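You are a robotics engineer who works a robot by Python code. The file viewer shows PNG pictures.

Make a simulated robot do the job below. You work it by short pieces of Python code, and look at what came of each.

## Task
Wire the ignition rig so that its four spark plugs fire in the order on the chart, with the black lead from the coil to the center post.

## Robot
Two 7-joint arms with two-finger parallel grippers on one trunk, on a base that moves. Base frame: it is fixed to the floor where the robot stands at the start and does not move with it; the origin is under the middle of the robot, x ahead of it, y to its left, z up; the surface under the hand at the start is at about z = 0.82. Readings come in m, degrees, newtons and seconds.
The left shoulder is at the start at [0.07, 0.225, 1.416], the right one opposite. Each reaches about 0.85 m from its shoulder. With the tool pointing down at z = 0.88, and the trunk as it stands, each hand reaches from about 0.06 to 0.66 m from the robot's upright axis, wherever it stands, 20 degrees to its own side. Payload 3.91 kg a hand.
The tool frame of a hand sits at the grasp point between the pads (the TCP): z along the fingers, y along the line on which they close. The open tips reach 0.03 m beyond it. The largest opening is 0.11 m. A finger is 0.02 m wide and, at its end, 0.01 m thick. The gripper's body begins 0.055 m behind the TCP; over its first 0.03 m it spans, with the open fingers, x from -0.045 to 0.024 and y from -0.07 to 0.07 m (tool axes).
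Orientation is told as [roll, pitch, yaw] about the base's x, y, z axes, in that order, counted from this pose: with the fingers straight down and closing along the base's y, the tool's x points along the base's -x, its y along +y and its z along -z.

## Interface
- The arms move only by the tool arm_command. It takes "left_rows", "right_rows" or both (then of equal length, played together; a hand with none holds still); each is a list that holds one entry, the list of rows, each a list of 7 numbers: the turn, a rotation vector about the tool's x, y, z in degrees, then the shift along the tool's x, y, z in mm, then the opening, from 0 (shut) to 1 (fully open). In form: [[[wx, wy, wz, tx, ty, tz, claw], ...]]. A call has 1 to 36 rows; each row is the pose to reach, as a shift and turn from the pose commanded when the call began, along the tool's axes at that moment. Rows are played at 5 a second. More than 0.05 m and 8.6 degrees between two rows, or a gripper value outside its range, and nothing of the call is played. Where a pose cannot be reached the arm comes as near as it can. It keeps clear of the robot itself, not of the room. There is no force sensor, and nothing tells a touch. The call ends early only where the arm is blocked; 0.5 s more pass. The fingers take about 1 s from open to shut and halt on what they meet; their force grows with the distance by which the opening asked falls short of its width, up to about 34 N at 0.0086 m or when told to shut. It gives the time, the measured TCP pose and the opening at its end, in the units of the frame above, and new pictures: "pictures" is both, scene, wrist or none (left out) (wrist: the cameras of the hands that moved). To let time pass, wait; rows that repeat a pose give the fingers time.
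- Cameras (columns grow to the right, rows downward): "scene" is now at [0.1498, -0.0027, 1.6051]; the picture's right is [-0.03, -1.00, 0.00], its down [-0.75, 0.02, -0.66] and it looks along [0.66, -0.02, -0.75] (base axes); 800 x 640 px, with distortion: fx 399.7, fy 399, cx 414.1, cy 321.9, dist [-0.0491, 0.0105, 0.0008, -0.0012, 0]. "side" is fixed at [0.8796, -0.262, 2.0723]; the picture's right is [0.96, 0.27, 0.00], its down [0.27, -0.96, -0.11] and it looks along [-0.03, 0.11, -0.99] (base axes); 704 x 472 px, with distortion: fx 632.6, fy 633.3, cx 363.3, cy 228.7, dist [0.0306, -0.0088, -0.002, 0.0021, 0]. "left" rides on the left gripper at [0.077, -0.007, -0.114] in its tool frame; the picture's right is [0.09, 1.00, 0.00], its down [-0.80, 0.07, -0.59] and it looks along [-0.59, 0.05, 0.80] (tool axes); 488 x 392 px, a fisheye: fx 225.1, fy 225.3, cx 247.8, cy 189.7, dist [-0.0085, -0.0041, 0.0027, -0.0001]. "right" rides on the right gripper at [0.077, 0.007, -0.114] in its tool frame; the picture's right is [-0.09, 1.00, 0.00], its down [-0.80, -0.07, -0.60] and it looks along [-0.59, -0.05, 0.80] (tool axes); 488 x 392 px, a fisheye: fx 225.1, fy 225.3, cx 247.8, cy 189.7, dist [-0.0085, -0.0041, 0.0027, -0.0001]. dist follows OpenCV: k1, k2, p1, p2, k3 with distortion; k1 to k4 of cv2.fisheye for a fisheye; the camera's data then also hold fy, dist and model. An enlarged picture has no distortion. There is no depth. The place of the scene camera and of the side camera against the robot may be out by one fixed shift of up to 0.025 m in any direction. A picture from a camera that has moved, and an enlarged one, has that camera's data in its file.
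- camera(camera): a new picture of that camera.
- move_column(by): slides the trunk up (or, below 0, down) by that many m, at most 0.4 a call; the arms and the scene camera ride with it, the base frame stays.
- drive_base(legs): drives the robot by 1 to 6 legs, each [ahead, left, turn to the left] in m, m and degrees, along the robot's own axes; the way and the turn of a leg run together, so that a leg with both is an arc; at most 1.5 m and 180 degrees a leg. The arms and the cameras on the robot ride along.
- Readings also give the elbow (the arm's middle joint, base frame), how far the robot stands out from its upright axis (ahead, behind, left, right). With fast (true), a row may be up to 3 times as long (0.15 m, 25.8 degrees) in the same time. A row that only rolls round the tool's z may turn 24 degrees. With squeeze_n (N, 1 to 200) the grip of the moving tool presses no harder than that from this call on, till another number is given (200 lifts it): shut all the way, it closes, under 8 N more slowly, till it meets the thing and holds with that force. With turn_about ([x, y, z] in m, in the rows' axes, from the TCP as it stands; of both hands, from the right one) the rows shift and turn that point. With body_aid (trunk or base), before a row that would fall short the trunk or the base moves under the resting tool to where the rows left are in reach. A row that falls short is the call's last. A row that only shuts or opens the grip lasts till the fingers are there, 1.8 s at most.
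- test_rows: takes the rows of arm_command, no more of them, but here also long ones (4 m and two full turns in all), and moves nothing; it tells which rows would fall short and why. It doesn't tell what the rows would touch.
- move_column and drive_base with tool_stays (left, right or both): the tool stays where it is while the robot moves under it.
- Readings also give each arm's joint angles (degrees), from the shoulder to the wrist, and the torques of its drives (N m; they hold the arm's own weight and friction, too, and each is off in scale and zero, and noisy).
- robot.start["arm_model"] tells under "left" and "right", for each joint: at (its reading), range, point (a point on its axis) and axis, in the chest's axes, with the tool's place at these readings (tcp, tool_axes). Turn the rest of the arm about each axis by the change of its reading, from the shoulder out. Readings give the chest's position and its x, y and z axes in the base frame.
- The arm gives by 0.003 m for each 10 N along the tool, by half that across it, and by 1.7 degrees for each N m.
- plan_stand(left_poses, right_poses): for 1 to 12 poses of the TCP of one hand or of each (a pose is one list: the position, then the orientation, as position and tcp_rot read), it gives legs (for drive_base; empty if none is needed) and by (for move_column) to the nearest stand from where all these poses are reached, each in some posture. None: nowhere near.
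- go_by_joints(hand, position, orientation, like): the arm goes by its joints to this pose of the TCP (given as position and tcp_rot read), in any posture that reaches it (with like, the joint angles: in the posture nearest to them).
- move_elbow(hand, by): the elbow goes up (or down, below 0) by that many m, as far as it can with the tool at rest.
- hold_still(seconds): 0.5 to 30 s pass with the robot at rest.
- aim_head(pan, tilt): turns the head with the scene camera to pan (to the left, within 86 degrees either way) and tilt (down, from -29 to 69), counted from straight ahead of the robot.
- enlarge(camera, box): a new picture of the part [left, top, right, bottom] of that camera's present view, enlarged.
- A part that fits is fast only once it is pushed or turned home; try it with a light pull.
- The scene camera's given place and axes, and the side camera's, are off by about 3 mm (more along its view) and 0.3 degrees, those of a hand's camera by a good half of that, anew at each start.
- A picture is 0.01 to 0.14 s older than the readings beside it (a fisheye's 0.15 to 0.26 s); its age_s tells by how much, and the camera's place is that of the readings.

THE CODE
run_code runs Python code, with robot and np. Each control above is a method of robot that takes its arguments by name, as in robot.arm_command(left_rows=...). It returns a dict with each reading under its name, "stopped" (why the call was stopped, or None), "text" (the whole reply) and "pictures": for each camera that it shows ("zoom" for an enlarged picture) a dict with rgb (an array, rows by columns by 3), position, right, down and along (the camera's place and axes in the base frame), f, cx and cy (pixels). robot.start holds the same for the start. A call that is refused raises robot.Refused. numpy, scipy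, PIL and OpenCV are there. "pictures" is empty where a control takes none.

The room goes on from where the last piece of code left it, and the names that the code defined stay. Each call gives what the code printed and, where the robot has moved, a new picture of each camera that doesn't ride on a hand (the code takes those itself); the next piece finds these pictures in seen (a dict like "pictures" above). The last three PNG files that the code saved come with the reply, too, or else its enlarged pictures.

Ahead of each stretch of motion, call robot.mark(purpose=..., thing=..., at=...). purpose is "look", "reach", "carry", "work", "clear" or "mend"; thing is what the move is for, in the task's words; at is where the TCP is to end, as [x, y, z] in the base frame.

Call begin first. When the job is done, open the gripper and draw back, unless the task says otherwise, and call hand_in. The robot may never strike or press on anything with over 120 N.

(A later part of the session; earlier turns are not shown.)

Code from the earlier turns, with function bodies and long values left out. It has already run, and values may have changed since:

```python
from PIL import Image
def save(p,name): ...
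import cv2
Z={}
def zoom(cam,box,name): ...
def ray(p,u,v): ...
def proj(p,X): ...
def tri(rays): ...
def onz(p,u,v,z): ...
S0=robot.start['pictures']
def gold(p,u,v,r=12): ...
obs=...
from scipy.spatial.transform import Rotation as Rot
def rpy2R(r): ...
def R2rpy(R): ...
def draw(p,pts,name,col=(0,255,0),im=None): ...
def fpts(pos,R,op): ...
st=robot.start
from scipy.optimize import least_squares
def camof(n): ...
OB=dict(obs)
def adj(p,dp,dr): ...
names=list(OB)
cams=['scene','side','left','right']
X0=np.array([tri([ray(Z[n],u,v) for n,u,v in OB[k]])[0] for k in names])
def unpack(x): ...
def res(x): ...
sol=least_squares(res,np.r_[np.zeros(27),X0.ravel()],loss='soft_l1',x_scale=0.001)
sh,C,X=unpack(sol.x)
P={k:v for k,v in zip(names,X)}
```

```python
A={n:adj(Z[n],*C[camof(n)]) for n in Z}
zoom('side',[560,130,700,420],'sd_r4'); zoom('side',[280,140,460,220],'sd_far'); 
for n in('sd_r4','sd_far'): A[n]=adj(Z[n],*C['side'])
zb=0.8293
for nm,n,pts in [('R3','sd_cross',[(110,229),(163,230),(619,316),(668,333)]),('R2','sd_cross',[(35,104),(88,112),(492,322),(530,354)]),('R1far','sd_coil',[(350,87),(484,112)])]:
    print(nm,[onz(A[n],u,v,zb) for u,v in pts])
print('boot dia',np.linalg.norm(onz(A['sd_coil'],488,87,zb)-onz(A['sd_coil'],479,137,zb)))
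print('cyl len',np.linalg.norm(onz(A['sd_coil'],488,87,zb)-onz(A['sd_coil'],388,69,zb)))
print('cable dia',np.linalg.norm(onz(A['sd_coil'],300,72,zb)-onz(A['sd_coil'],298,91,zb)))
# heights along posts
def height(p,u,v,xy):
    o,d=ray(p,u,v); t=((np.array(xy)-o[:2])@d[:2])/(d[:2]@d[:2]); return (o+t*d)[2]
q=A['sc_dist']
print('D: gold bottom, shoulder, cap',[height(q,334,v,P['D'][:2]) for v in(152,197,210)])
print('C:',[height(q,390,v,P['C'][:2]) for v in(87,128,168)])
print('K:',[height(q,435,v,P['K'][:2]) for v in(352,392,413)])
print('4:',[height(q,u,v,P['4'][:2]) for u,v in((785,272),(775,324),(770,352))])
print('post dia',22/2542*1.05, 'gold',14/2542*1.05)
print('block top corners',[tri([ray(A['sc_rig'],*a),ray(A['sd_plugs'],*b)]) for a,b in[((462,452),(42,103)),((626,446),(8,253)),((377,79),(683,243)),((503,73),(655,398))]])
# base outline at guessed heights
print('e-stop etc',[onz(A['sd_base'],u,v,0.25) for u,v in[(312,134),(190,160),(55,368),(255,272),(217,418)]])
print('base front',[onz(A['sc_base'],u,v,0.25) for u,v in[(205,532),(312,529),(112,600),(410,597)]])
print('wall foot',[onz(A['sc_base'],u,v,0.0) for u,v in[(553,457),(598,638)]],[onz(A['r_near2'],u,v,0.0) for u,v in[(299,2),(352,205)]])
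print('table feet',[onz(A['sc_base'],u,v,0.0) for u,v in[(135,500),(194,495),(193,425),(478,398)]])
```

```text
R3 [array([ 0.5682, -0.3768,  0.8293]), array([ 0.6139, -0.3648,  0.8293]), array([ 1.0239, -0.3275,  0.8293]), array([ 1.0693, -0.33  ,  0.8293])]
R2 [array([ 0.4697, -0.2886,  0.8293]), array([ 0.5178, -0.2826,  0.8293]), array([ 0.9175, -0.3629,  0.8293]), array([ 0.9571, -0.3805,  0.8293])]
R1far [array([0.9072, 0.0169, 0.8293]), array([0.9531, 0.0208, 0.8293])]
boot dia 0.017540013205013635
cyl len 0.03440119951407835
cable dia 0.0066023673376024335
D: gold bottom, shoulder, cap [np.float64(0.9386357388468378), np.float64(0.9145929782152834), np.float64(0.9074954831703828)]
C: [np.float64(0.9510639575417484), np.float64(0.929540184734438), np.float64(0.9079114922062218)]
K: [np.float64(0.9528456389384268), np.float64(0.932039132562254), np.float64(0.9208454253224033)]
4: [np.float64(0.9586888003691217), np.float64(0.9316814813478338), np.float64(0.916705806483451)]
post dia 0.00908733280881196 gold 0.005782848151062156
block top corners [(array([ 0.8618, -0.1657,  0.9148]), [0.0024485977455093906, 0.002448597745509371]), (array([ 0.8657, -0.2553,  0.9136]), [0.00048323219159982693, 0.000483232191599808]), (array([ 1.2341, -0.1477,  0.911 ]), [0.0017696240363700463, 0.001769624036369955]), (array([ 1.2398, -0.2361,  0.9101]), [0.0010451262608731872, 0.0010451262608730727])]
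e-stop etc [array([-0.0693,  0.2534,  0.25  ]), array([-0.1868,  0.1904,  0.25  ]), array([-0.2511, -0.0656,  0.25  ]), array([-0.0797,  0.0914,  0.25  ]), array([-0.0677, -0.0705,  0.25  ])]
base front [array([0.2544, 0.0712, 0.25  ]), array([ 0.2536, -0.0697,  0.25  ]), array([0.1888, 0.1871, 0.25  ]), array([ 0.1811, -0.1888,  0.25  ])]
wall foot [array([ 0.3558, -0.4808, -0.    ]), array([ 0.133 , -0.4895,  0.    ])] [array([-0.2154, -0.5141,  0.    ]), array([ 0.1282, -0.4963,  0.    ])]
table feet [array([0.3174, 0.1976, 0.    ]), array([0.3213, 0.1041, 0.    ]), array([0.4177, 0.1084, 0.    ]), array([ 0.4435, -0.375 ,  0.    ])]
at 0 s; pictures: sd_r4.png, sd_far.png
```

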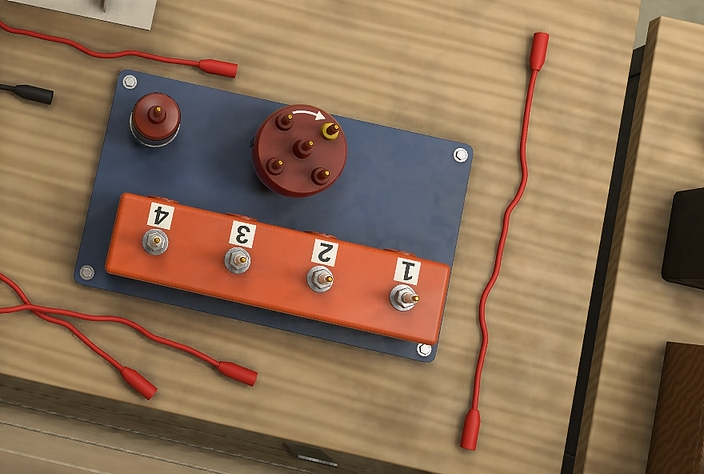

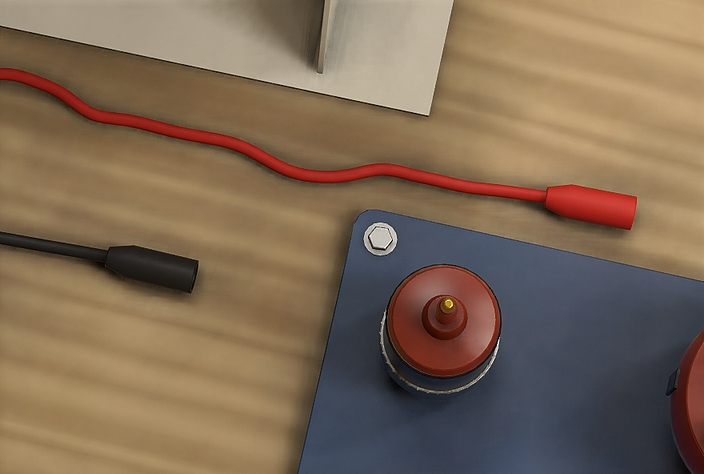

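```python
print('R4',[onz(A['sd_r4'],u,v,zb) for u,v in[(541,33),(537,70),(473,409),(468,449)]])
print('BKfar',[onz(A['sd_far'],u,v,zb) for u,v in[(106,257),(195,276)]])
print('table far',[onz(A['side'],u,v,0.82) for u,v in[(692,129),(640,437)]])
AM=robot.start['arm_model']
def fk(h,q):
    m=AM[h];R=np.eye(3);t=np.zeros(3);pts=[];axs=[]
    for i in range(7):
        p=R@np.array(m['point'][i])+t;a=R@np.array(m['axis'][i]);a=a/np.linalg.norm(a);pts.append(p);axs.append(a)
        th=np.radians(q[i]-m['at'][i]);Kx=np.array([[0,-a[2],a[1]],[a[2],0,-a[0]],[-a[1],a[0],0]])
        Ri=np.eye(3)+np.sin(th)*Kx+(1-np.cos(th))*Kx@Kx
        R=Ri@R;t=Ri@(t-p)+p
    return R@np.array(m['tcp'])+t,R@np.array(m['tool_axes']).T,np.array(pts),np.array(axs)
def Rz(d): return Rot.from_euler('z',d,degrees=True).as_matrix()
def chest(x,y,hd,h): return np.array([x,y,1.4156+h])+Rz(hd)@np.array([0.004,0,0]),Rz(hd)
QN={'left':np.array([10,15,0,85,0,-80,0.]),'right':np.array([10,15,0,85,0,-80,0.])}
def ik(h,ch,pos,R,q0,it=60,pull=0.0):
    cp,cR=ch;pt=cR.T@(np.array(pos)-cp);Rt=cR.T@R;q=np.array(q0,float);lim=np.array(AM[h]['range'])
    for k in range(it):
        p,Rc,pts,axs=fk(h,q)
        e=np.r_[pt-p,0.25*Rot.from_matrix(Rt@Rc.T).as_rotvec()]
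        if np.linalg.norm(e)<2e-4 and (k>12 or pull==0): break
        J=np.vstack([np.cross(axs,p-pts).T,0.25*axs.T])
        W=np.ones(7)
        for _ in range(2):
            Jw=J*W;Ji=Jw.T@np.linalg.inv(Jw@Jw.T+2e-4*np.eye(6));dq=np.degrees(Ji@e)*W
            if pull and k<it-10:
                mid=lim.mean(1);half=(lim[:,1]-lim[:,0])/2;z=(q-mid)/half
                g=-pull*(z**7)*30
                dq+=W*((np.eye(7)-np.linalg.pinv(J)@J)@g)
            hit=((q+dq<lim[:,0]+1)|(q+dq>lim[:,1]-1))&(W>0)
            if not hit.any():break
            W[hit]=0
        s=min(1,15/max(1e-9,np.abs(dq).max()));q=np.clip(q+s*dq,lim[:,0]+1,lim[:,1]-1)
    p,Rc,pts,axs=fk(h,q)
    err=np.linalg.norm(np.r_[pt-p,0.25*Rot.from_matrix(Rt@Rc.T).as_rotvec()])
    return q,err,(cR@pts.T).T+cp
print(fk('left',st['left_joint angles'])[:2])
t=robot.test_rows(right_rows=[[[0,20,0,-150,-120,60,0.4]]]);print(t['text']);print(t.keys())
```

```text
R4 [array([1.3   , 0.1673, 0.8293]), array([1.3057, 0.121 , 0.8293]), array([ 1.3246, -0.2948,  0.8293]), array([ 1.3296, -0.3411,  0.8293])]
BKfar [array([ 0.6983, -0.0744,  0.8293]), array([ 0.7449, -0.0716,  0.8293])]
table far [array([1.4124, 0.2451, 0.82  ]), array([ 1.4471, -0.3705,  0.82  ])]
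(array([ 0.4916,  0.2478, -0.4797]), array([[-1.    , -0.0006,  0.0035],
       [-0.0006,  1.    , -0.0005],
       [-0.0035, -0.0005, -1.    ]]))
right hand would fall short: row 1 (row 1: the arm is stretched; short by 0.042 m and 4.0 degrees; the last pose is in reach with the trunk moved by -0.15 m; with body_aid the robot looks for a place from which the rows are in reach)
dict_keys(['stopped', 'text', 'right hand would fall short', 'pictures'])
at 0 s; pictures: scene, side
```

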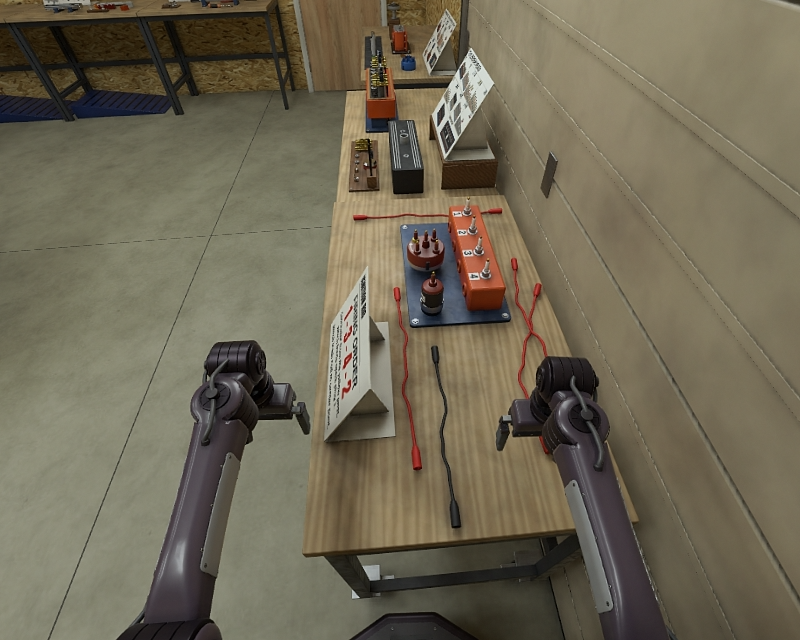

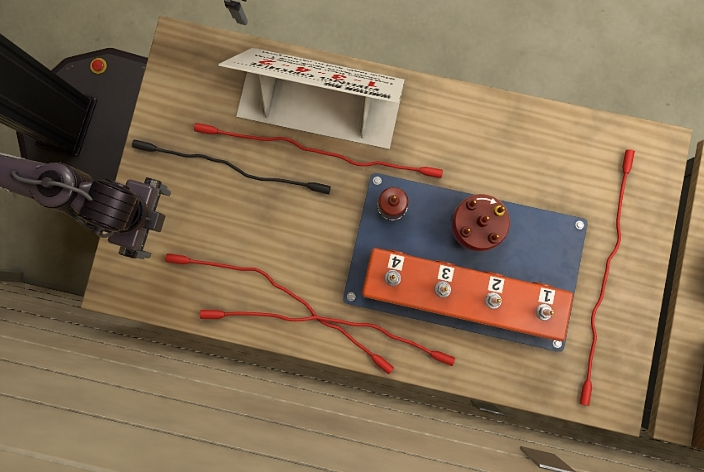

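```python
p=zoom('right',[120,135,200,230],'r_fing'); Rr=rpy2R(st['right_tcp_rot'])
Image.fromarray(p['rgb']).resize((976,976),Image.LANCZOS).save('tmp.png')
def big(p,k=2):
    q=dict(p);q['rgb']=cv2.resize(p['rgb'],None,fx=k,fy=k,interpolation=cv2.INTER_CUBIC)
    for a in('f','fy'):
        if a in q:q[a]=p[a]*k
    q['cx']=(p['cx']+.5)*k-.5;q['cy']=(p['cy']+.5)*k-.5;return q
pts=[np.array(st['right_position'])+Rr@np.array([x,-(0.055+y),z]) for x in(-.01,.01) for y in(0,.01) for z in(0.03,0.0)]
draw(big(p),pts,'a.png')
p=zoom('side',[210,-0,270,40],'sd_lf');q=adj(p,*C['side'])
draw(q,fpts(st['left_position'],rpy2R(st['left_tcp_rot']),.11),'b.png')
q=A['sd_rg'];draw(q,fpts(st['right_position'],Rr,.11),'c.png');
```

```text
at 0 s; pictures: sd_lf.png, b.png, c.png
```

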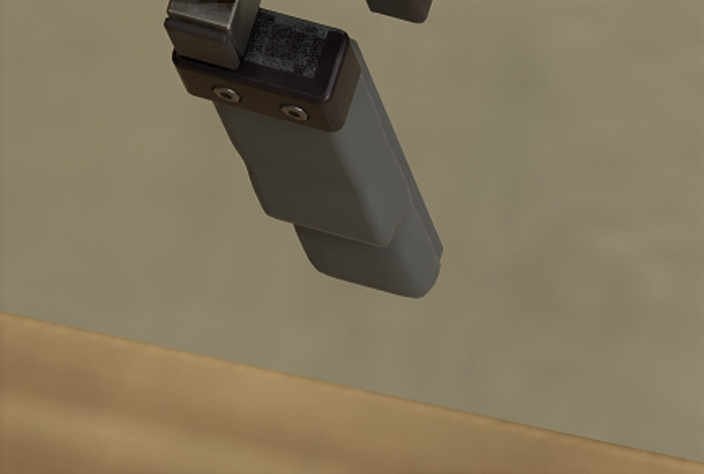

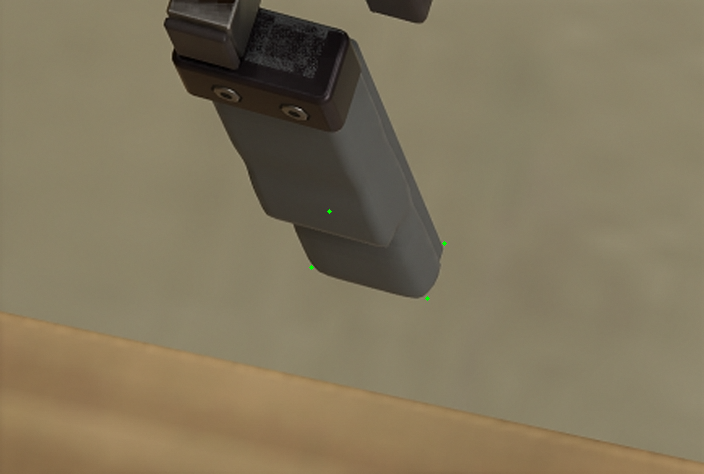

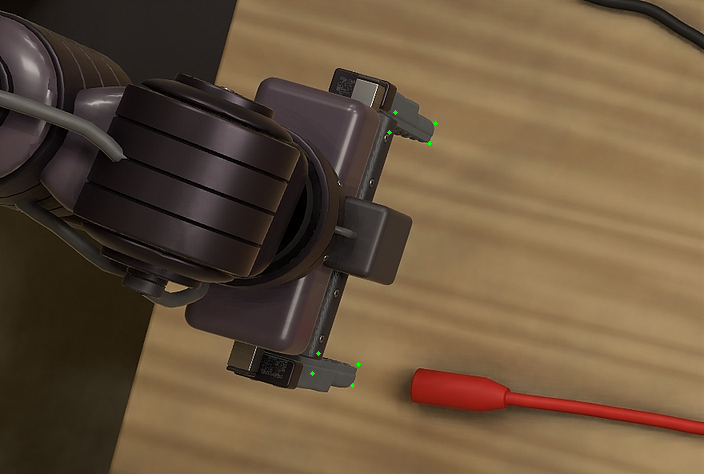

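```python
TZ=0.8200; YAW=3.03
def unit(v): v=np.array(v,float);return v/np.linalg.norm(v)
def dirz(d): return np.array([np.cos(np.radians(d)),np.sin(np.radians(d)),0])
def gripR(a,n,th,s):
    th=np.radians(th);z=np.sin(th)*a+np.cos(th)*n;x=s*(np.cos(th)*a-np.sin(th)*n);return np.stack([x,np.cross(z,x),z],1)
def table_pick(rim,junc,th,s,roll=0,along=0.019,clear=0.0015):
    a=unit(np.r_[(np.array(rim)-junc)[:2],0]);n=Rot.from_rotvec(a*np.radians(roll)).apply([0,0,-1.]);R=gripR(a,n,th,s)
    G=np.r_[(np.array(rim)-a*along)[:2],TZ+0.009];t=np.radians(th);h=(0.009-clear-(0.019+0.008)*abs(np.sin(np.radians(roll))))/np.cos(np.radians(roll))
    e=min(h/max(np.tan(t),1e-3),0.02*np.cos(t)+max(0,h-0.02*np.sin(t))*(-np.tan(t)))
    mid=(e-h*np.tan(t))/2
    corner=G-a*mid+n*h
    tcp=corner-R@np.array([-s*0.01,0,0.03])
    return tcp,R,R.T@(G-tcp)
def box_pts(lo,hi,st_=0.008):
    g=[np.linspace(l,h,max(2,int((h-l)/st_)+1)) for l,h in zip(lo,hi)]
    return np.stack(np.meshgrid(*g,indexing='ij'),-1).reshape(-1,3)
BODY=np.vstack([box_pts([-.024,-.062,-.11],[.024,.062,-.055]),box_pts([-.045,-.02,-.115],[-.02,.02,-.06])])
CAM=box_pts([.035,-.025,-.14],[.097,.025,-.095])
def fing(op): 
    o=[]
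    for s in(1,-1):
        for lo,hi in(([-.01,op/2,.005],[.01,op/2+.01,.03]),([-.01,op/2,-.055],[.01,op/2+.015,.005])):
            o.append(box_pts(lo,hi,0.004)*[1,s,1])
    return np.vstack(o)
def sd_box(X,c,half,yaw=YAW):
    L=(X-np.array(c))@Rz(yaw);d=np.abs(L)-half
    return np.linalg.norm(np.maximum(d,0),axis=1)+np.minimum(d.max(1),0)
def sd_cyl(X,xy,r,z1,z0=0.82):
    d=np.stack([np.linalg.norm(X[:,:2]-np.array(xy)[:2],axis=1)-r,np.abs(X[:,2]-(z0+z1)/2)-(z1-z0)/2],1)
    return np.linalg.norm(np.maximum(d,0),axis=1)+np.minimum(d.max(1),0)
POST={k:P[k].copy() for k in 'YABDCK1234'}
BOOTED=set()
def env(X,skip=()):
    o={}
    o['table']=sd_box(X,[0.874,-0.092,0.78],[0.556,0.309,0.04])
    o['wall']=(X[:,1]-(-0.478+0.053*(X[:,0]-0.35)))
    L=(X-np.array([0.6767,0.069,0.82]))@Rz(3.5)
    nrm=unit([0.19,0.112]); d=np.stack([np.abs(L[:,0])-0.161,(L[:,1]*nrm[0]+(L[:,2]-0.197)*nrm[1]),L[:,2]-0.198,(-L[:,1]*0.984+(L[:,2]-0.197)*0.18)],1)
    o['chart']=np.maximum(d.max(1),np.linalg.norm(np.maximum(d[:,[0,2]],0),axis=1)*(d.max(1)>0))
    o['plate']=sd_box(X,[1.041,-0.136,0.825],[0.22,0.135,0.005])
    o['block']=sd_box(X,[1.0505,-0.2035,0.866],[0.19,0.046,0.047])
    o['cap']=sd_cyl(X,POST['C'],0.054,0.9085);o['coil']=sd_cyl(X,POST['K'],0.03,0.921)
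    o['bench2']=sd_box(X,[2.0,-0.05,0.7],[0.52,0.33,0.25])
    for k,v in POST.items():
        if k in skip: continue
        o['p'+k]=np.minimum(sd_cyl(X,v,0.009,v[2]+0.006),sd_cyl(X,v,0.0045,v[2]+0.035)) if k in BOOTED else np.minimum(sd_cyl(X,v,0.0047,v[2]),sd_cyl(X,v,0.011,v[2]-0.03))
    return o
def clearance(pos,R,op,jp=None,skip=(),top=3):
    out=[]
    parts=[('fing',fing(op)@R.T+pos,0),('body',BODY@R.T+pos,0),('cam',CAM@R.T+pos,0),('wrist',np.array([[0,0,-.135],[0,0,-.16],[0,0,-.19]])@R.T+pos,0.055)]
    if jp is not None:
        t=np.linspace(0,1,12)[:,None]
        parts+=[('fore',np.vstack([jp[5]+(jp[4]-jp[5])*t,jp[4]+(jp[3]-jp[4])*t]),0.052),('upper',jp[3]+(jp[1]-jp[3])*t,0.06)]
    for n,Xp,r in parts:
        for k,d in env(Xp,skip).items():
            if n=='fing' and k=='table' and d.min()>0: continue
            out.append((round(float(d.min()-r),3),n,k))
    return sorted(out)[:top]
def seeds(h):
    sg=1
    for q2,q3 in((10,0),(40,-30),(40,30),(0,30),(0,-30),(70,60),(70,-60)):
        for q7 in(-120,0,120):
            yield [40,q2,q3,50,0,-70,q7]
def best_ik(h,ch,pos,R,op=0.04,skip=()):
    r=[]
    for q0 in seeds(h):
        q,e,jp=ik(h,ch,pos,R,q0,pull=1.0,it=40)
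        if e<1e-3:
            lim=np.array(AM[h]['range']);mg=np.minimum(q-lim[:,0],lim[:,1]-q).min();r.append((mg,q,jp))
    if not r: return None
    r.sort(key=lambda t:-t[0]);mg,q,jp=r[0]
    return round(mg),np.round(q),clearance(pos,R,op,jp,skip),np.round(jp[3],2)
ENDS={'R3n':([0.5682,-0.3768],[0.6139,-0.3648]),'R3f':([1.0693,-0.33],[1.0239,-0.3275]),'R2n':([0.4697,-0.2886],[0.5178,-0.2826]),'R2f':([0.9571,-0.3805],[0.9175,-0.3629]),
'R1n':([0.447,-0.0216],[0.493,-0.0175]),'R1f':([0.9531,0.0208],[0.9072,0.0169]),'BKn':([0.3369,-0.0879],[0.3829,-0.0858]),'BKf':([0.7449,-0.0716],[0.6983,-0.0744]),'R4n':([1.3,0.1673],[1.3057,0.121]),'R4f':([1.3296,-0.3411],[1.3246,-0.2948])}
import time;t0=time.time()
for th in(20,30):
  for hh in(-0.1,-0.2):
    pos,R,g=table_pick(*ENDS['R3n'],th,1);print('R3n',th,hh,best_ik('right',chest(0.06,0,0,hh),pos,R))
for e in('R3f','R2f'):
  for hd,x,y,hh in((-87,1.05,0.30,-0.15),(-65,1.05,0.36,-0.12)):
    for s in(1,-1):
        pos,R,g=table_pick(*ENDS[e],35,s);print(e,hd,s,best_ik('right',chest(x,y,hd,hh),pos,R))
print(time.time()-t0,g)
```

```text
Traceback (most recent call last):
  File "code13", line 79, in <module>
    pos,R,g=table_pick(*ENDS['R3n'],th,1);print('R3n',th,hh,best_ik('right',chest(0.06,0,0,hh),pos,R))
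            ~~~~~~~~~~^^^^^^^^^^^^^^^^^^^
  File "code13", line 9, in table_pick
    G=np.r_[(np.array(rim)-a*along)[:2],TZ+0.009];t=np.radians(th);h=(0.009-clear-(0.019+0.008)*abs(np.sin(np.radians(roll))))/np.cos(np.radians(roll))
             ~~~~~~~~~~~~~^~~~~~~~
ValueError: operands could not be broadcast together with shapes (2,) (3,)
at 0 s; pictures: none, as the robot has not moved
```

```python
def table_pick(rim,junc,th,s,roll=0,along=0.019,clear=0.0015):
    rim=np.array(rim)[:2];junc=np.array(junc)[:2]
    a=unit(np.r_[rim-junc,0]);n=Rot.from_rotvec(a*np.radians(roll)).apply([0,0,-1.]);R=gripR(a,n,th,s)
    G=np.r_[rim-a[:2]*along,TZ+0.009];t=np.radians(th);h=(0.009-clear-0.019*abs(np.sin(np.radians(roll))))/np.cos(np.radians(roll))
    e=min(h/max(np.tan(t),1e-3),0.02*np.cos(t)+max(0,h-0.02*np.sin(t))*(-np.tan(t)))
    mid=(e-h*np.tan(t))/2
    corner=G-a*mid+n*h
    tcp=corner-R@np.array([-s*0.01,0,0.03])
    return tcp,R,R.T@(G-tcp)
t0=time.time()
for th in(20,30):
  for hh in(-0.1,-0.2):
    pos,R,g=table_pick(*ENDS['R3n'],th,1);print('R3n',th,hh,best_ik('right',chest(0.06,0,0,hh),pos,R))
for e in('R3f','R2f'):
  for hd,x,y,hh in((-87,1.05,0.30,-0.15),(-65,1.05,0.36,-0.12)):
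    for s in(1,-1):
        pos,R,g=table_pick(*ENDS[e],35,s);print(e,hd,s,best_ik('right',chest(x,y,hd,hh),pos,R))
print(time.time()-t0,g)
```

```text
R3n 20 -0.1 (18, array([ 46.,   8.,  -8.,  28.,  63., -97., -81.]), [(0.034, 'body', 'wall'), (0.05, 'wrist', 'wall'), (0.056, 'fore', 'wall')], array([ 0.36, -0.27,  1.12]))
R3n 20 -0.2 None
R3n 30 -0.1 (16, array([ 51.,   9., -11.,  18.,  36., -99., -55.]), [(0.036, 'body', 'wall'), (0.054, 'wrist', 'wall'), (0.059, 'fing', 'wall')], array([ 0.37, -0.27,  1.15]))
R3n 30 -0.2 None
R3f -87 1 (13, array([ 43., -10.,  23.,  39., -55., -75., 140.]), [(-0.005, 'fore', 'p4'), (0.009, 'body', 'block'), (0.014, 'upper', 'chart')], array([0.88, 0.  , 1.06]))
R3f -87 -1 (21, array([ 65.,  11., -72.,  33., -63.,  10.,  20.]), [(0.009, 'body', 'block'), (0.025, 'fing', 'plate'), (0.03, 'wrist', 'block')], array([ 0.8 , -0.06,  1.15]))
R3f -65 1 (31, array([  76.,   43., -116.,   54.,  -25.,   34., -123.]), [(0.009, 'body', 'block'), (0.025, 'fing', 'plate'), (0.03, 'wrist', 'block')], array([ 0.8 , -0.08,  1.23]))
R3f -65 -1 (45, array([ 68.,  43., -98.,  51., -39.,  29.,  44.]), [(0.009, 'body', 'block'), (0.025, 'fing', 'plate'), (0.03, 'wrist', 'block')], array([ 0.79, -0.07,  1.21]))
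R2f -87 1 (44, array([  74.,   29., -103.,   51.,  -37.,   22., -122.]), [(0.023, 'body', 'block'), (0.029, 'body', 'wall'), (0.037, 'wrist', 'block')], array([ 0.72, -0.05,  1.19]))
R2f -87 -1 (35, array([  78.,   28., -112.,   53.,  -30.,   26.,   65.]), [(0.023, 'body', 'block'), (0.029, 'body', 'wall'), (0.037, 'wrist', 'block')], array([ 0.72, -0.05,  1.2 ]))
R2f -65 1 (40, array([  58.,   53.,  -82.,   50.,  -40.,   22., -132.]), [(0.023, 'body', 'block'), (0.029, 'body', 'wall'), (0.037, 'wrist', 'block')], array([ 0.74, -0.05,  1.2 ]))
R2f -65 -1 (42, array([  69.,   54., -105.,   54.,  -26.,   27.,   62.]), [(0.023, 'body', 'block'), (0.029, 'body', 'wall'), (0.037, 'wrist', 'block')], array([ 0.74, -0.06,  1.22]))
8.145265817642212 [ 0.0035 -0.      0.0254]
at 0 s; pictures: none, as the robot has not moved
```

```python
from scipy.interpolate import CubicSpline,PchipInterpolator
from scipy.spatial.transform import RotationSpline
ST=dict(robot.start)
def upd(r):
    for k,v in r.items():
        if k not in('pictures','text'): ST[k]=v
    return r
def pose(h): return np.array(ST[h+'_position']),rpy2R(ST[h+'_tcp_rot'])
def chest_now(): return np.array(ST['chest position']),np.array(ST['chest axes']).T
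CLAW={'left':1.0,'right':1.0}
def dense(start,wps,v,w):
    Ps=[start[0]]+[np.array(x[0],float) for x in wps];Rs=[start[1]]+[x[1] for x in wps];Cs=[start[2]]+[x[2] for x in wps]
    c=[0]
    for i in range(1,len(Ps)):
        c.append(c[-1]+max(np.linalg.norm(Ps[i]-Ps[i-1])/v,np.degrees(Rot.from_matrix(Rs[i]@Rs[i-1].T).magnitude())/w,0.05))
    s=np.linspace(0,c[-1],400)
    Pp=PchipInterpolator(c,np.array(Ps))(s);Rr=RotationSpline(c,Rot.from_matrix(np.array(Rs)))(s);Cc=np.interp(s,c,Cs)
    d=np.maximum(np.linalg.norm(np.diff(Pp,axis=0),axis=1)/v,np.degrees((Rr[1:]*Rr[:-1].inv()).magnitude())/w)+1e-7
    return np.r_[0,np.cumsum(d)],Pp,Rr,Cc
def prof(N,ramp=3.0):
    t=(np.arange(N*20)+.5)/20;vv=np.minimum(1,np.minimum(t,N-t)/ramp);u=np.cumsum(vv);return (u/u[-1])[19::20],u[-1]/20
def plan(paths,v=0.04,w=7.5,starts=None,nmin=1,ramp=2.5):
    D={h:dense((starts[h] if starts else (*pose(h),CLAW[h])),p,v,w) for h,p in paths.items()}
    L=max(d[0][-1] for d in D.values());N=nmin
    while prof(N,ramp)[1]<L:N+=1
    u,_=prof(N,ramp);out={}
    for h,(c,Pp,Rr,Cc) in D.items():
        ix=np.interp(u*c[-1],c,np.arange(400));i0=np.clip(np.floor(ix).astype(int),0,398);f=ix-i0
        out[h]=[(Pp[i]*(1-a)+Pp[i+1]*a,(Rr[i]*Rot.from_rotvec((Rr[i].inv()*Rr[i+1]).as_rotvec()*a)).as_matrix(),float(Cc[i]*(1-a)+Cc[i+1]*a)) for i,a in zip(i0,f)]
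    return out
def rows_of(tr,p0,R0_):
    return [[*np.degrees(Rot.from_matrix(R0_.T@R).as_rotvec()).round(3).tolist(),*(1000*R0_.T@(p-p0)).round(2).tolist(),float(np.clip(round(c,4),0,1))] for p,R,c in tr]
def sim(tr,ch=None,q0=None,skip=(),pull=0.3,show=True,ops=None):
    ch=ch or chest_now();res={}
    for h,t in tr.items():
        q=np.array(q0[h] if q0 else ST[h+'_joint angles'],float);worst=[];emax=0;lim=np.array(AM[h]['range']);mg=999;els=[];JP=[]
        for i,(p,R,c) in enumerate(t):
            q,e,jp=ik(h,ch,p,R,q,it=25,pull=pull);emax=max(emax,e);mg=min(mg,np.minimum(q-lim[:,0],lim[:,1]-q).min());els.append(jp[3]);JP.append(jp)
            worst+=[(a,b,c_,i) for a,b,c_ in clearance(p,R,max(0.018,c*0.11),jp,skip)]
        u={}
        for a,b,c_,i in sorted(worst): u.setdefault((b,c_),(a,i))
        res[h]=(q,JP)
        if show: print(h,len(t),'rows err',round(emax,4),'limit margin',round(mg),'q',np.round(q),'elbow',np.round(els[-1],2),list(u.items())[:4])
    if len(tr)==2 and show:
        dm=[]
        for i in range(len(tr['left'])):
            S=[]
            for h in('left','right'):
                p,R,c=tr[h][i];jp=res[h][1][i];t=np.linspace(0,1,8)[:,None]
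                X=np.vstack([BODY[::7]@R.T+p,CAM[::7]@R.T+p,fing(max(0.018,c*.11))[::9]@R.T+p]);Y=np.vstack([jp[6]+(jp[5]-jp[6])*t,jp[5]+(jp[3]-jp[5])*t])
                S.append((np.vstack([X,Y]),np.r_[np.zeros(len(X)),np.full(len(Y),0.055)]))
            dm.append((np.linalg.norm(S[0][0][:,None]-S[1][0][None],axis=2)-S[0][1][:,None]-S[1][1][None]).min())
        print('between arms',round(min(dm),3),int(np.argmin(dm)))
    return {h:r[0] for h,r in res.items()}
def test(tr):
    r=robot.test_rows(**{h+'_rows':[rows_of(t[:36] if len(t)<=36 else t[1::2],*pose(h))] for h,t in tr.items()});print('test:',r['text'])
def brief(r,hs=('left','right')):
    print('t',r.get('time'),'stopped:',r['stopped'])
    for h in hs: print(' ',h,ST[h+'_position'],ST[h+'_tcp_rot'],'op',ST[h+'_opening'],'q',ST[h+'_joint angles'],'elb',ST[h+'_elbow'])
def run(tr,**kw):
    N=len(next(iter(tr.values())));base={h:pose(h) for h in tr};i=0
    while i<N:
        n=min(36,N-i);r=upd(robot.arm_command(**{h+'_rows':[rows_of(t[i:i+n],*base[h])] for h,t in tr.items()},**kw));i+=n
        base={h:t[i-1][:2] for h,t in tr.items()}
        if r['stopped']: print(r['text']);break
    for h,t in tr.items(): CLAW[h]=t[i-1][2]
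    brief(r,list(tr))
    for h,t in tr.items(): print('  err',h,np.round((pose(h)[0]-t[-1][0])*1000,1),'mm',np.round(np.degrees(Rot.from_matrix(pose(h)[1]@t[-1][1].T).as_rotvec()),2))
    return r
def insR(yaw,th,s=1): return gripR(np.array([0,0,-1.]),dirz(yaw),th,s)
DX,DH=0.055,-0.11
pk,Rk,gk=table_pick(*ENDS['R3n'],30,1);print(pk,R2rpy(Rk),gk)
off=np.array([DX,0,DH])
pre=pk-Rk[:,2]*0.02+[-0.015,0,0.035]
RL=insR(-50,45);pL=np.array([0.33,0.12,1.08])
tr=plan({'right':[(pre-off,Rk,0.42)],'left':[(pL-off,RL,0.5)]})
q=sim(tr);test(tr)
ch1=chest(DX,0,0,DH)
tr2=plan({'right':[(pk,Rk,0.42)]},starts={'right':(pre,Rk,0.42)});q2=sim(tr2,ch1,q)
Rup=insR(15,20)@Rot.from_euler('z',-60,degrees=True).as_matrix();aT=Rk.T@unit(np.r_[np.array(ENDS['R3n'][0])-ENDS['R3n'][1],0]);print('cable exit',-Rup@aT)
tr3=plan({'right':[(pk+[0,0,0.05],Rk,0),(np.array([0.58,-0.30,1.10]),insR(10,70),0),(np.array([0.46,-0.16,1.38]),Rup,0)]},starts={'right':(pk,Rk,0)},v=0.03);q3=sim(tr3,ch1,q2)
```

```text
[ 0.5969 -0.3693  0.8525] [ 0.     30.     14.7127] [-0.0025  0.      0.0257]
right 12 rows err 0.0167 limit margin 2 q [  44.   13.   -4.   41.    1. -113.  -25.] elbow [ 0.29 -0.29  1.22] [(('body', 'wall'), (0.042, 11)), (('wrist', 'wall'), (0.06, 11)), (('fing', 'wall'), (0.062, 11)), (('body', 'table'), (0.169, 0))]
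left 12 rows err 0.0902 limit margin 1 q [ -12.    5.  -16.  143.   83. -114. -108.] elbow [0.02 0.25 1.12] [(('fing', 'chart'), (0.051, 0)), (('body', 'chart'), (0.095, 0)), (('wrist', 'chart'), (0.136, 0)), (('fore', 'chart'), (0.304, 9))]
between arms 0.319 4
test: left hand would fall short: row 9, 10, 11, 12 (row 9: joint 4, 5 at its end (1 is at the shoulder); short by 0.035 m and 6.0 degrees; the last pose is in reach with the trunk moved by -0.3 m; with body_aid the robot looks for a place from which the rows are in reach)
right hand would fall short: row 3, 4, 5, 6, 7, 8, 9, 10, 11, 12 (row 3: the arm would meet the robot's body; short by 0.017 m and 3.0 degrees; the last pose is in reach with the trunk moved by -0.05 m; with body_aid the robot looks for a place from which the rows are in reach)
right 4 rows err 0.0113 limit margin 2 q [  45.   12.   -4.   32.    1. -105.  -24.] elbow [ 0.35 -0.29  1.11] [(('body', 'wall'), (0.036, 3)), (('wrist', 'wall'), (0.054, 3)), (('fing', 'wall'), (0.056, 2))]
cable exit [-0.5049  0.6412  0.5779]
right 24 rows err 0.3887 limit margin 1 q [ 120.   -7.  -16.    3.   79. -110.  -95.] elbow [ 0.37 -0.18  1.47] [(('body', 'wall'), (0.036, 0)), (('fore', 'wall'), (0.046, 8)), (('wrist', 'wall'), (0.054, 0)), (('cam', 'wall'), (0.15, 14))]
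at 0 s; pictures: scene, side
```

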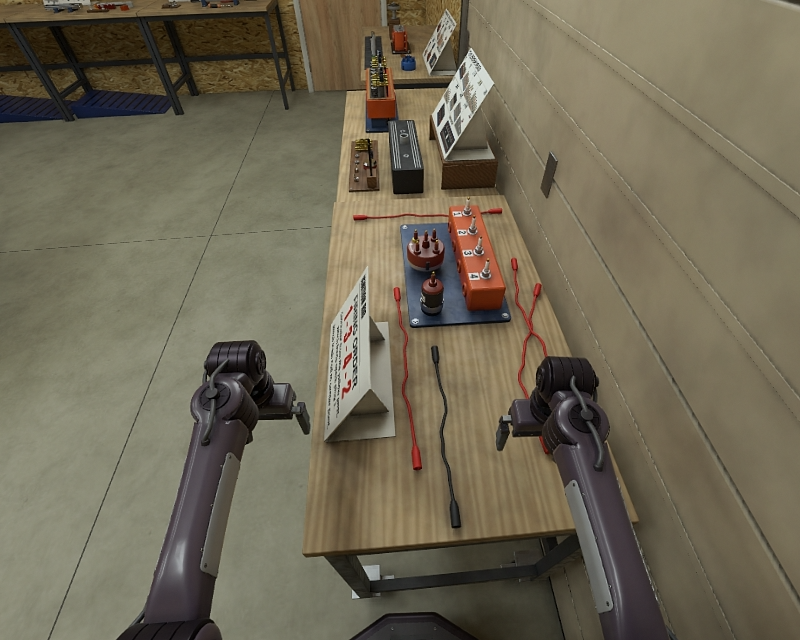

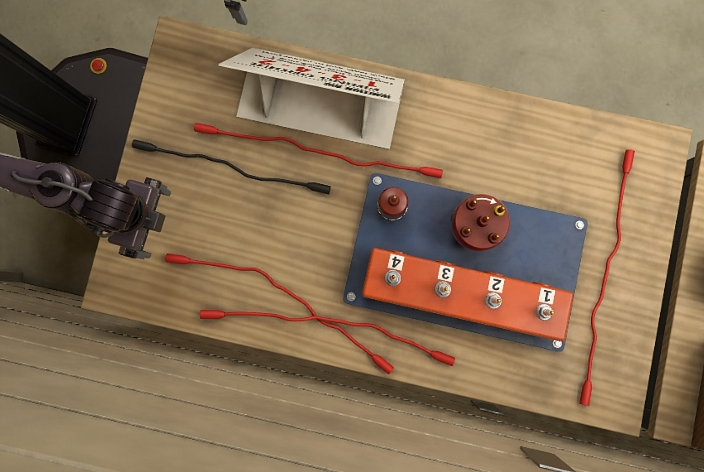

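```python
def emul(p,R,ch):
    c0=chest_now();Rt=c0[1]@ch[1].T
    return c0[0]+Rt@(np.array(p)-ch[0]),Rt@R
def tpose(h,seq,ch):
    t=[(*emul(p,R,ch),0.4) for p,R in seq]
    return robot.test_rows(**{h+'_rows':[rows_of(t,*pose(h))]})['text']
for th in(25,30):
  for (x,y,hd,hh) in((0.055,0,0,-0.09),(0.06,-0.03,15,-0.05),(0.06,-0.06,30,0.0)):
    pk,Rk,gk=table_pick(*ENDS['R3n'],th,1);ch=chest(x,y,hd,hh)
    print(th,x,y,hd,hh,tpose('right',[(pk+[-0.015,0,0.035],Rk),(pk,Rk)],ch)[:260])
    print('   ',ik('right',ch,pk,Rk,ST['right_joint angles'],it=100,pull=0.3)[:2])
```

```text
25 0.055 0 0 -0.09 right hand would fall short: row 1, 2 (row 1: the arm would meet the robot's body; short by 0.141 m and 26.0 degrees; another posture of the arm reaches the last pose; with body_aid the robot looks for a place from which the rows are in reach)
    (array([  40.8156,   12.7366,    1.5197,   36.4438,  -10.9914, -101.1965,  -14.8066]), np.float64(4.4704539442684774e-08))
25 0.06 -0.03 15 -0.05 right hand would fall short: row 1, 2 (row 1: the arm would meet the robot's body; short by 0.212 m and 22.0 degrees; another posture of the arm reaches the last pose; with body_aid the robot looks for a place from which the rows are in reach)
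    (array([  21.2597,   17.7781,   17.2113,   53.6368,   -3.0197, -102.6827,  -21.333 ]), np.float64(5.619979020518339e-15))
25 0.06 -0.06 30 0.0 right hand would fall short: row 1, 2 (row 1: the arm would meet the robot's body; short by 0.293 m and 25.0 degrees; another posture of the arm reaches the last pose; with body_aid the robot looks for a place from which the rows are in reach)
    (array([  8.9244,  18.9199,  34.4242,  55.509 ,   0.18  , -96.9648, -24.5327]), np.float64(3.3027213730003796e-13))
30 0.055 0 0 -0.09 right hand would fall short: row 1, 2 (row 1: the arm would meet the robot's body; short by 0.141 m and 29.0 degrees; another posture of the arm reaches the last pose; with body_aid the robot looks for a place from which the rows are in reach)
    (array([ 48.7971,  12.5776,  -3.1444,  22.3703,  -9.2724, -99.401 , -15.2938]), np.float64(4.308959423707342e-08))
30 0.06 -0.03 15 -0.05 right hand would fall short: row 1, 2 (row 1: the arm would meet the robot's body; short by 0.212 m and 27.0 degrees; another posture of the arm reaches the last pose; with body_aid the robot looks for a place from which the rows are in reach)
    (array([  25.6748,   19.3147,   13.9808,   46.0221,   -4.1298, -104.1171,  -19.4067]), np.float64(3.9568142528440983e-10))
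30 0.06 -0.06 30 0.0 right hand would fall short: row 1, 2 (row 1: the arm would meet the robot's body; short by 0.293 m and 29.0 degrees; another posture of the arm reaches the last pose; with body_aid the robot looks for a place from which the rows are in reach)
    (array([ 12.4766,  21.6663,  30.9227,  48.4793,  -0.0464, -98.8001, -23.0972]), np.float64(1.4588563713781988e-12))
at 0 s; pictures: scene, side
```

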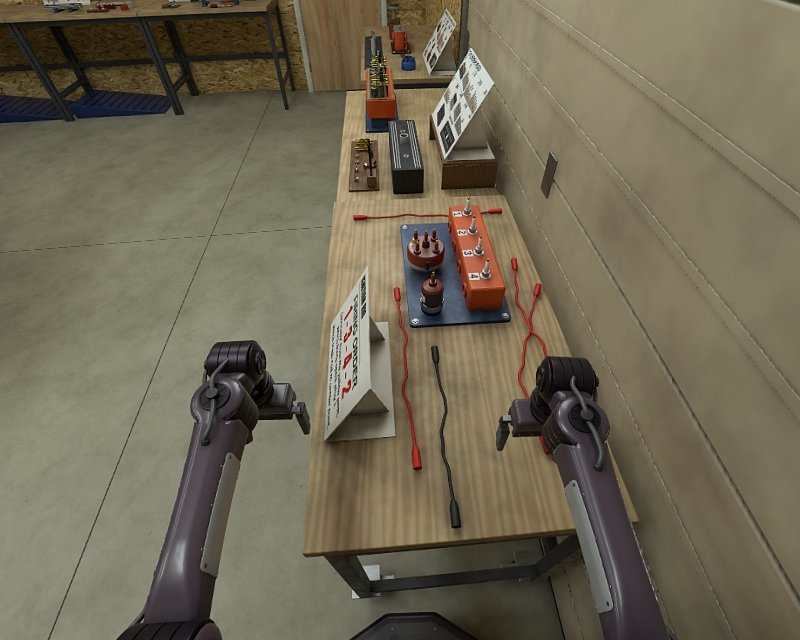

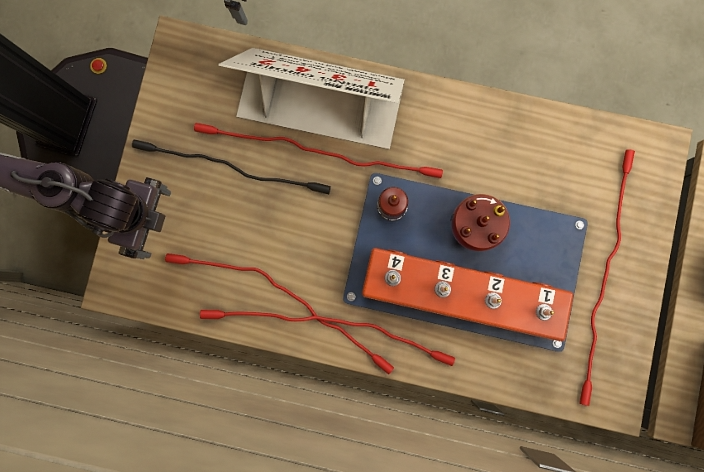

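```python
import re
def fkw(h,q,ch=None):
    ch=ch or chest_now();p,R,_,_=fk(h,q);return ch[0]+ch[1]@p,ch[1]@R
q0=np.array(ST['right_joint angles'])
for q7 in(0,20,40,60,90,130,165,-40,-90):
    seq=[];q=q0.copy();q[5]=-80;seq.append(q.copy())
    for a in np.linspace(q0[6],q7,4)[1:]: q[6]=a;seq.append(q.copy())
    vals=list(range(-90,-116,-2))
    for a in vals: q[5]=a;seq.append(q.copy())
    t=[(*fkw('right',q),0.4) for q in seq]
    tx=robot.test_rows(right_rows=[rows_of(t,*pose('right'))])['text'];m=re.search(r'\(row (\d+): ([^;]*)',tx)
    print(q7,(seq[int(m.group(1))-1][5],m.group(2)) if m else tx)
```

```text
0 (np.float64(-102.0), "the arm would meet the robot's body")
20 every row is in reach
40 every row is in reach
60 every row is in reach
90 every row is in reach
130 every row is in reach
165 every row is in reach
-40 (np.float64(-106.0), "the arm would meet the robot's body")
-90 every row is in reach
at 0 s; pictures: scene, side
```

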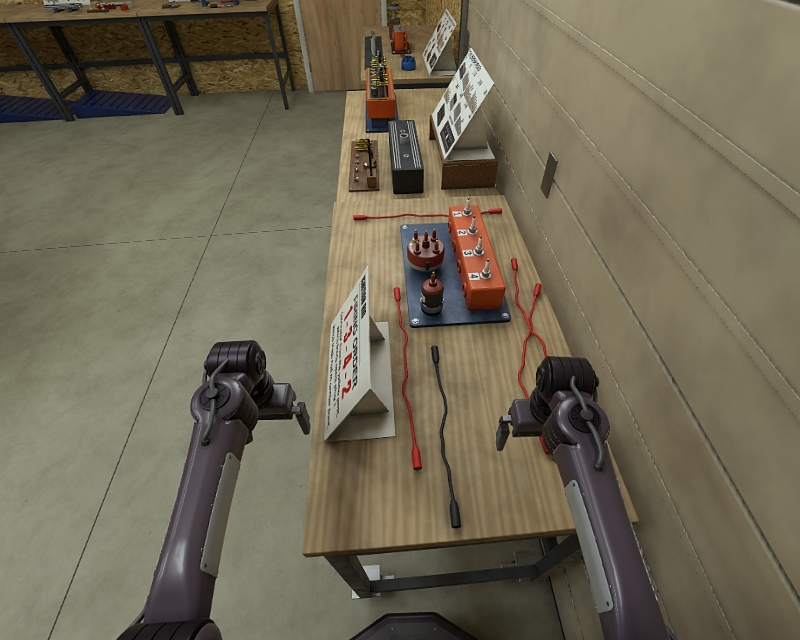

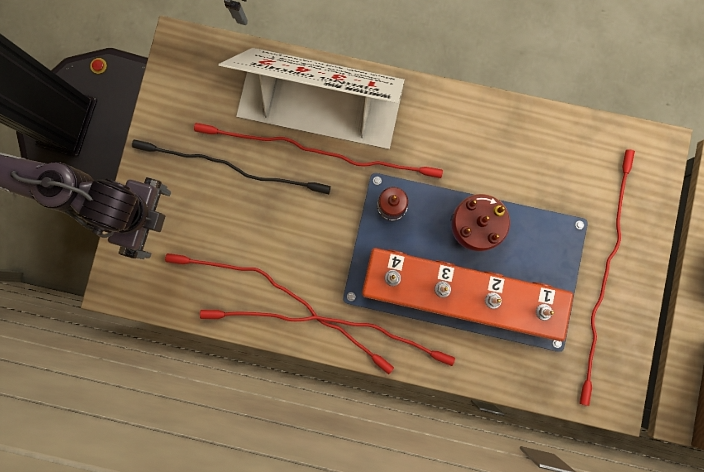

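```python
def swivel(h,ch,pos,R,q0,n=14):
    # family of postures for one pose
    out=[];q,e,jp=ik(h,ch,pos,R,q0,it=80)
    if e>1e-3: return out
    lim=np.array(AM[h]['range'])
    for sg in(1,-1):
        qq=q.copy();nv0=None
        for k in range(n):
            p,Rc,pts,axs=fk(h,qq);J=np.vstack([np.cross(axs,p-pts).T,0.25*axs.T]);nv=np.linalg.svd(J)[2][-1]
            nv=nv*(sg*np.sign(nv[2]+1e-9) if nv0 is None else np.sign(nv@nv0));nv0=nv
            q2=qq+nv*14
            if (q2<lim[:,0]+1).any() or (q2>lim[:,1]-1).any():break
            qq,e,jp2=ik(h,ch,pos,R,q2,it=10)
            if e>1e-3:break
            out.append((qq.copy(),jp2))
    out.append((q,jp));out.sort(key=lambda t:t[0][2]);return out
def margin(h,q): lim=np.array(AM[h]['range']);return np.minimum(q-lim[:,0],lim[:,1]-q).min()
def report(h,ch,pos,R,q7s=(0,),skip=(),op=0.04,nm=''):
    fam=[]
    for q7 in q7s:
        for q2,q3 in((15,0),(40,-40)):
            fam=swivel(h,ch,pos,R,[30,q2,q3,70,0,-60,q7])
            if fam:break
        if fam:break
    if not fam: print(nm,h,'NONE');return
    good=[f for f in fam if margin(h,f[0])>12] or fam
    f=min(good,key=lambda f:abs(f[0][2])+0.5*abs(f[0][1]-15))
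    print(nm,h,'mg',round(margin(h,f[0])),np.round(f[0]),'elb',np.round(f[1][3],2),clearance(pos,R,op,f[1],skip,2),len(good),'/',len(fam))
def ins_pose(k,yaw,th,g,along=0.019,dz=0):
    R=insR(yaw,th);G=POST[k]+[0,0,-0.03+along+dz];return G-R@np.array(g),R
def yawed(e,d):
    r,j=map(np.array,ENDS[e]);c=r+unit(j-r)*0.019;M=Rz(d)[:2,:2];return c+M@(r-c),c+M@(j-c)
gm=[0,0,0.018]
for stand,hp in(((0.92,0.30,-108,-0.03),'left'),((0.88,0.26,-97,-0.03),'left'),((1.0,0.30,-75,-0.03),'right')):
    ch=chest(*stand);print(stand);oth='right' if hp=='left' else 'left'
    for e,d in(('R3f',8),('R2f',0),('BKf',0),('R1f',0)):
        pk,Rk,gk=table_pick(*yawed(e,d),35 if e!='R1f' else 15,1);report(hp,ch,pk,Rk,(120,-120),nm=e)
    pk,Rk,gk=table_pick(*ENDS['R3f'],35,1)
    for k,yw,h in(('A',240,'left'),('A',200,'left'),('B',295,'left'),('B',165,'left'),('3',300,'right'),('4',330,'right')):
        report(h,ch,*ins_pose(k,yw,35 if h==hp else 45,gk if h==hp else gm),skip=(k,),op=0.026,nm=k+' '+str(yw))
```

```text
(0.92, 0.3, -108, -0.03)
R3f left mg 14 [ 46.   1. -32.  16.  18. -81. -67.] elb [ 1.04 -0.05  1.19] [(0.018, 'body', 'block'), (0.027, 'fing', 'plate')] 5 / 7
R2f left NONE
BKf left NONE
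R1f left mg 13 [ -12.    5.  -25.   97.  -63. -102.   21.] elb [1.14 0.2  1.09] [(-0.004, 'fing', 'plate'), (0.001, 'body', 'coil')] 13 / 15
A 240 left mg 13 [-51. -10.  26. 123. -39. -12.   1.] elb [1.14 0.39 1.19] [(0.001, 'fing', 'pY'), (0.002, 'fing', 'pC')] 12 / 23
A 200 left mg 20 [-46.  38.  20. 109. -51.  10.  12.] elb [1.34 0.25 1.21] [(0.006, 'fing', 'pC'), (0.012, 'fing', 'cap')] 12 / 18
B 295 left mg 2 [  23.   41.  -80.  114.  -51. -113.  169.] elb [1.26 0.02 1.17] [(0.0, 'fing', 'pC'), (0.003, 'fing', 'pD')] 10 / 10
B 165 left mg 16 [ -9.  56. -13.  93. -68.  20.   1.] elb [1.35 0.09 1.21] [(-0.001, 'fing', 'pC'), (0.004, 'fing', 'pA')] 13 / 15
3 300 right mg 15 [ 13.  -8. -55.  79.   0. -49.   9.] elb [0.71 0.21 1.1 ] [(0.029, 'fing', 'block'), (0.03, 'fore', 'chart')] 12 / 17
4 330 right mg 13 [ 17. -10. -18.  72. -57. -49.  -1.] elb [0.71 0.19 1.11] [(0.028, 'fing', 'block'), (0.033, 'fore', 'chart')] 14 / 16
(0.88, 0.26, -97, -0.03)
R3f left mg 13 [ 45.  -7. -37.  15.  30. -79. -80.] elb [ 1.02 -0.05  1.19] [(0.018, 'body', 'block'), (0.027, 'fing', 'plate')] 7 / 10
R2f left NONE
BKf left NONE
R1f left mg 16 [  70.    2. -131.   99.  -66.  -20.  112.] elb [ 1.06 -0.11  1.27] [(-0.004, 'fing', 'plate'), (0.001, 'body', 'coil')] 1 / 5
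A 240 left mg 14 [-52.   0.  22. 122. -41. -11.   3.] elb [1.13 0.38 1.18] [(0.001, 'fing', 'pY'), (0.002, 'fing', 'pC')] 6 / 15
A 200 left mg 21 [-45.  64.   2. 110. -30.  19.  21.] elb [1.37 0.21 1.28] [(0.006, 'fing', 'pC'), (0.012, 'fing', 'cap')] 18 / 19
B 295 left mg 4 [  37.   39. -100.  116.  -44. -111.  168.] elb [ 1.25 -0.    1.19] [(0.0, 'fing', 'pC'), (0.003, 'fing', 'pD')] 8 / 8
B 165 left NONE
3 300 right mg 15 [  0.  -8. -51.  89.  20. -49.  -9.] elb [0.7  0.2  1.09] [(0.025, 'fore', 'chart'), (0.029, 'fing', 'block')] 15 / 18
4 330 right mg 17 [  3.  -6. -15.  91. -54. -52.   2.] elb [0.68 0.18 1.09] [(0.021, 'fore', 'chart'), (0.028, 'fing', 'block')] 14 / 16
(1.0, 0.3, -75, -0.03)
R3f right mg 17 [ 44.  -2.  31.  19. -26. -63. 102.] elb [ 0.86 -0.04  1.18] [(0.018, 'body', 'block'), (0.027, 'fing', 'plate')] 7 / 11
R2f right mg 12 [ 37.  14.   3.  28. -50. -34. 160.] elb [ 0.78 -0.03  1.17] [(0.023, 'body', 'block'), (0.029, 'body', 'wall')] 16 / 21
BKf right mg 1 [   3.   -7.   49.   83.   60. -114.   -8.] elb [0.83 0.15 1.09] [(-0.012, 'fore', 'chart'), (0.037, 'upper', 'chart')] 12 / 12
R1f right mg 17 [-32.   4.   2. 111. -57. -66. 155.] elb [0.74 0.31 1.12] [(-0.014, 'fore', 'chart'), (-0.004, 'fing', 'plate')] 3 / 8
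A 240 left mg 19 [-26.  -4. -20. 111. -16. -48. -17.] elb [1.18 0.39 1.11] [(0.002, 'fing', 'pC'), (0.01, 'fing', 'cap')] 15 / 19
A 200 left NONE
B 295 left mg 16 [ 39.   1. -90.  87. -59. -96. 156.] elb [1.27 0.1  1.15] [(0.001, 'fing', 'pC'), (0.01, 'fing', 'cap')] 13 / 15
B 165 left NONE
3 300 right mg 19 [-25.  -4.  -5. 113.  -8. -34.  -7.] elb [0.79 0.29 1.11] [(0.016, 'cam', 'pK'), (0.019, 'fore', 'chart')] 15 / 16
4 330 right mg 39 [-18.  39.   2. 104. -45.  -5.  26.] elb [0.6  0.17 1.16] [(0.03, 'fing', 'block'), (0.044, 'body', 'pK')] 15 / 17
at 0 s; pictures: none, as the robot has not moved
```

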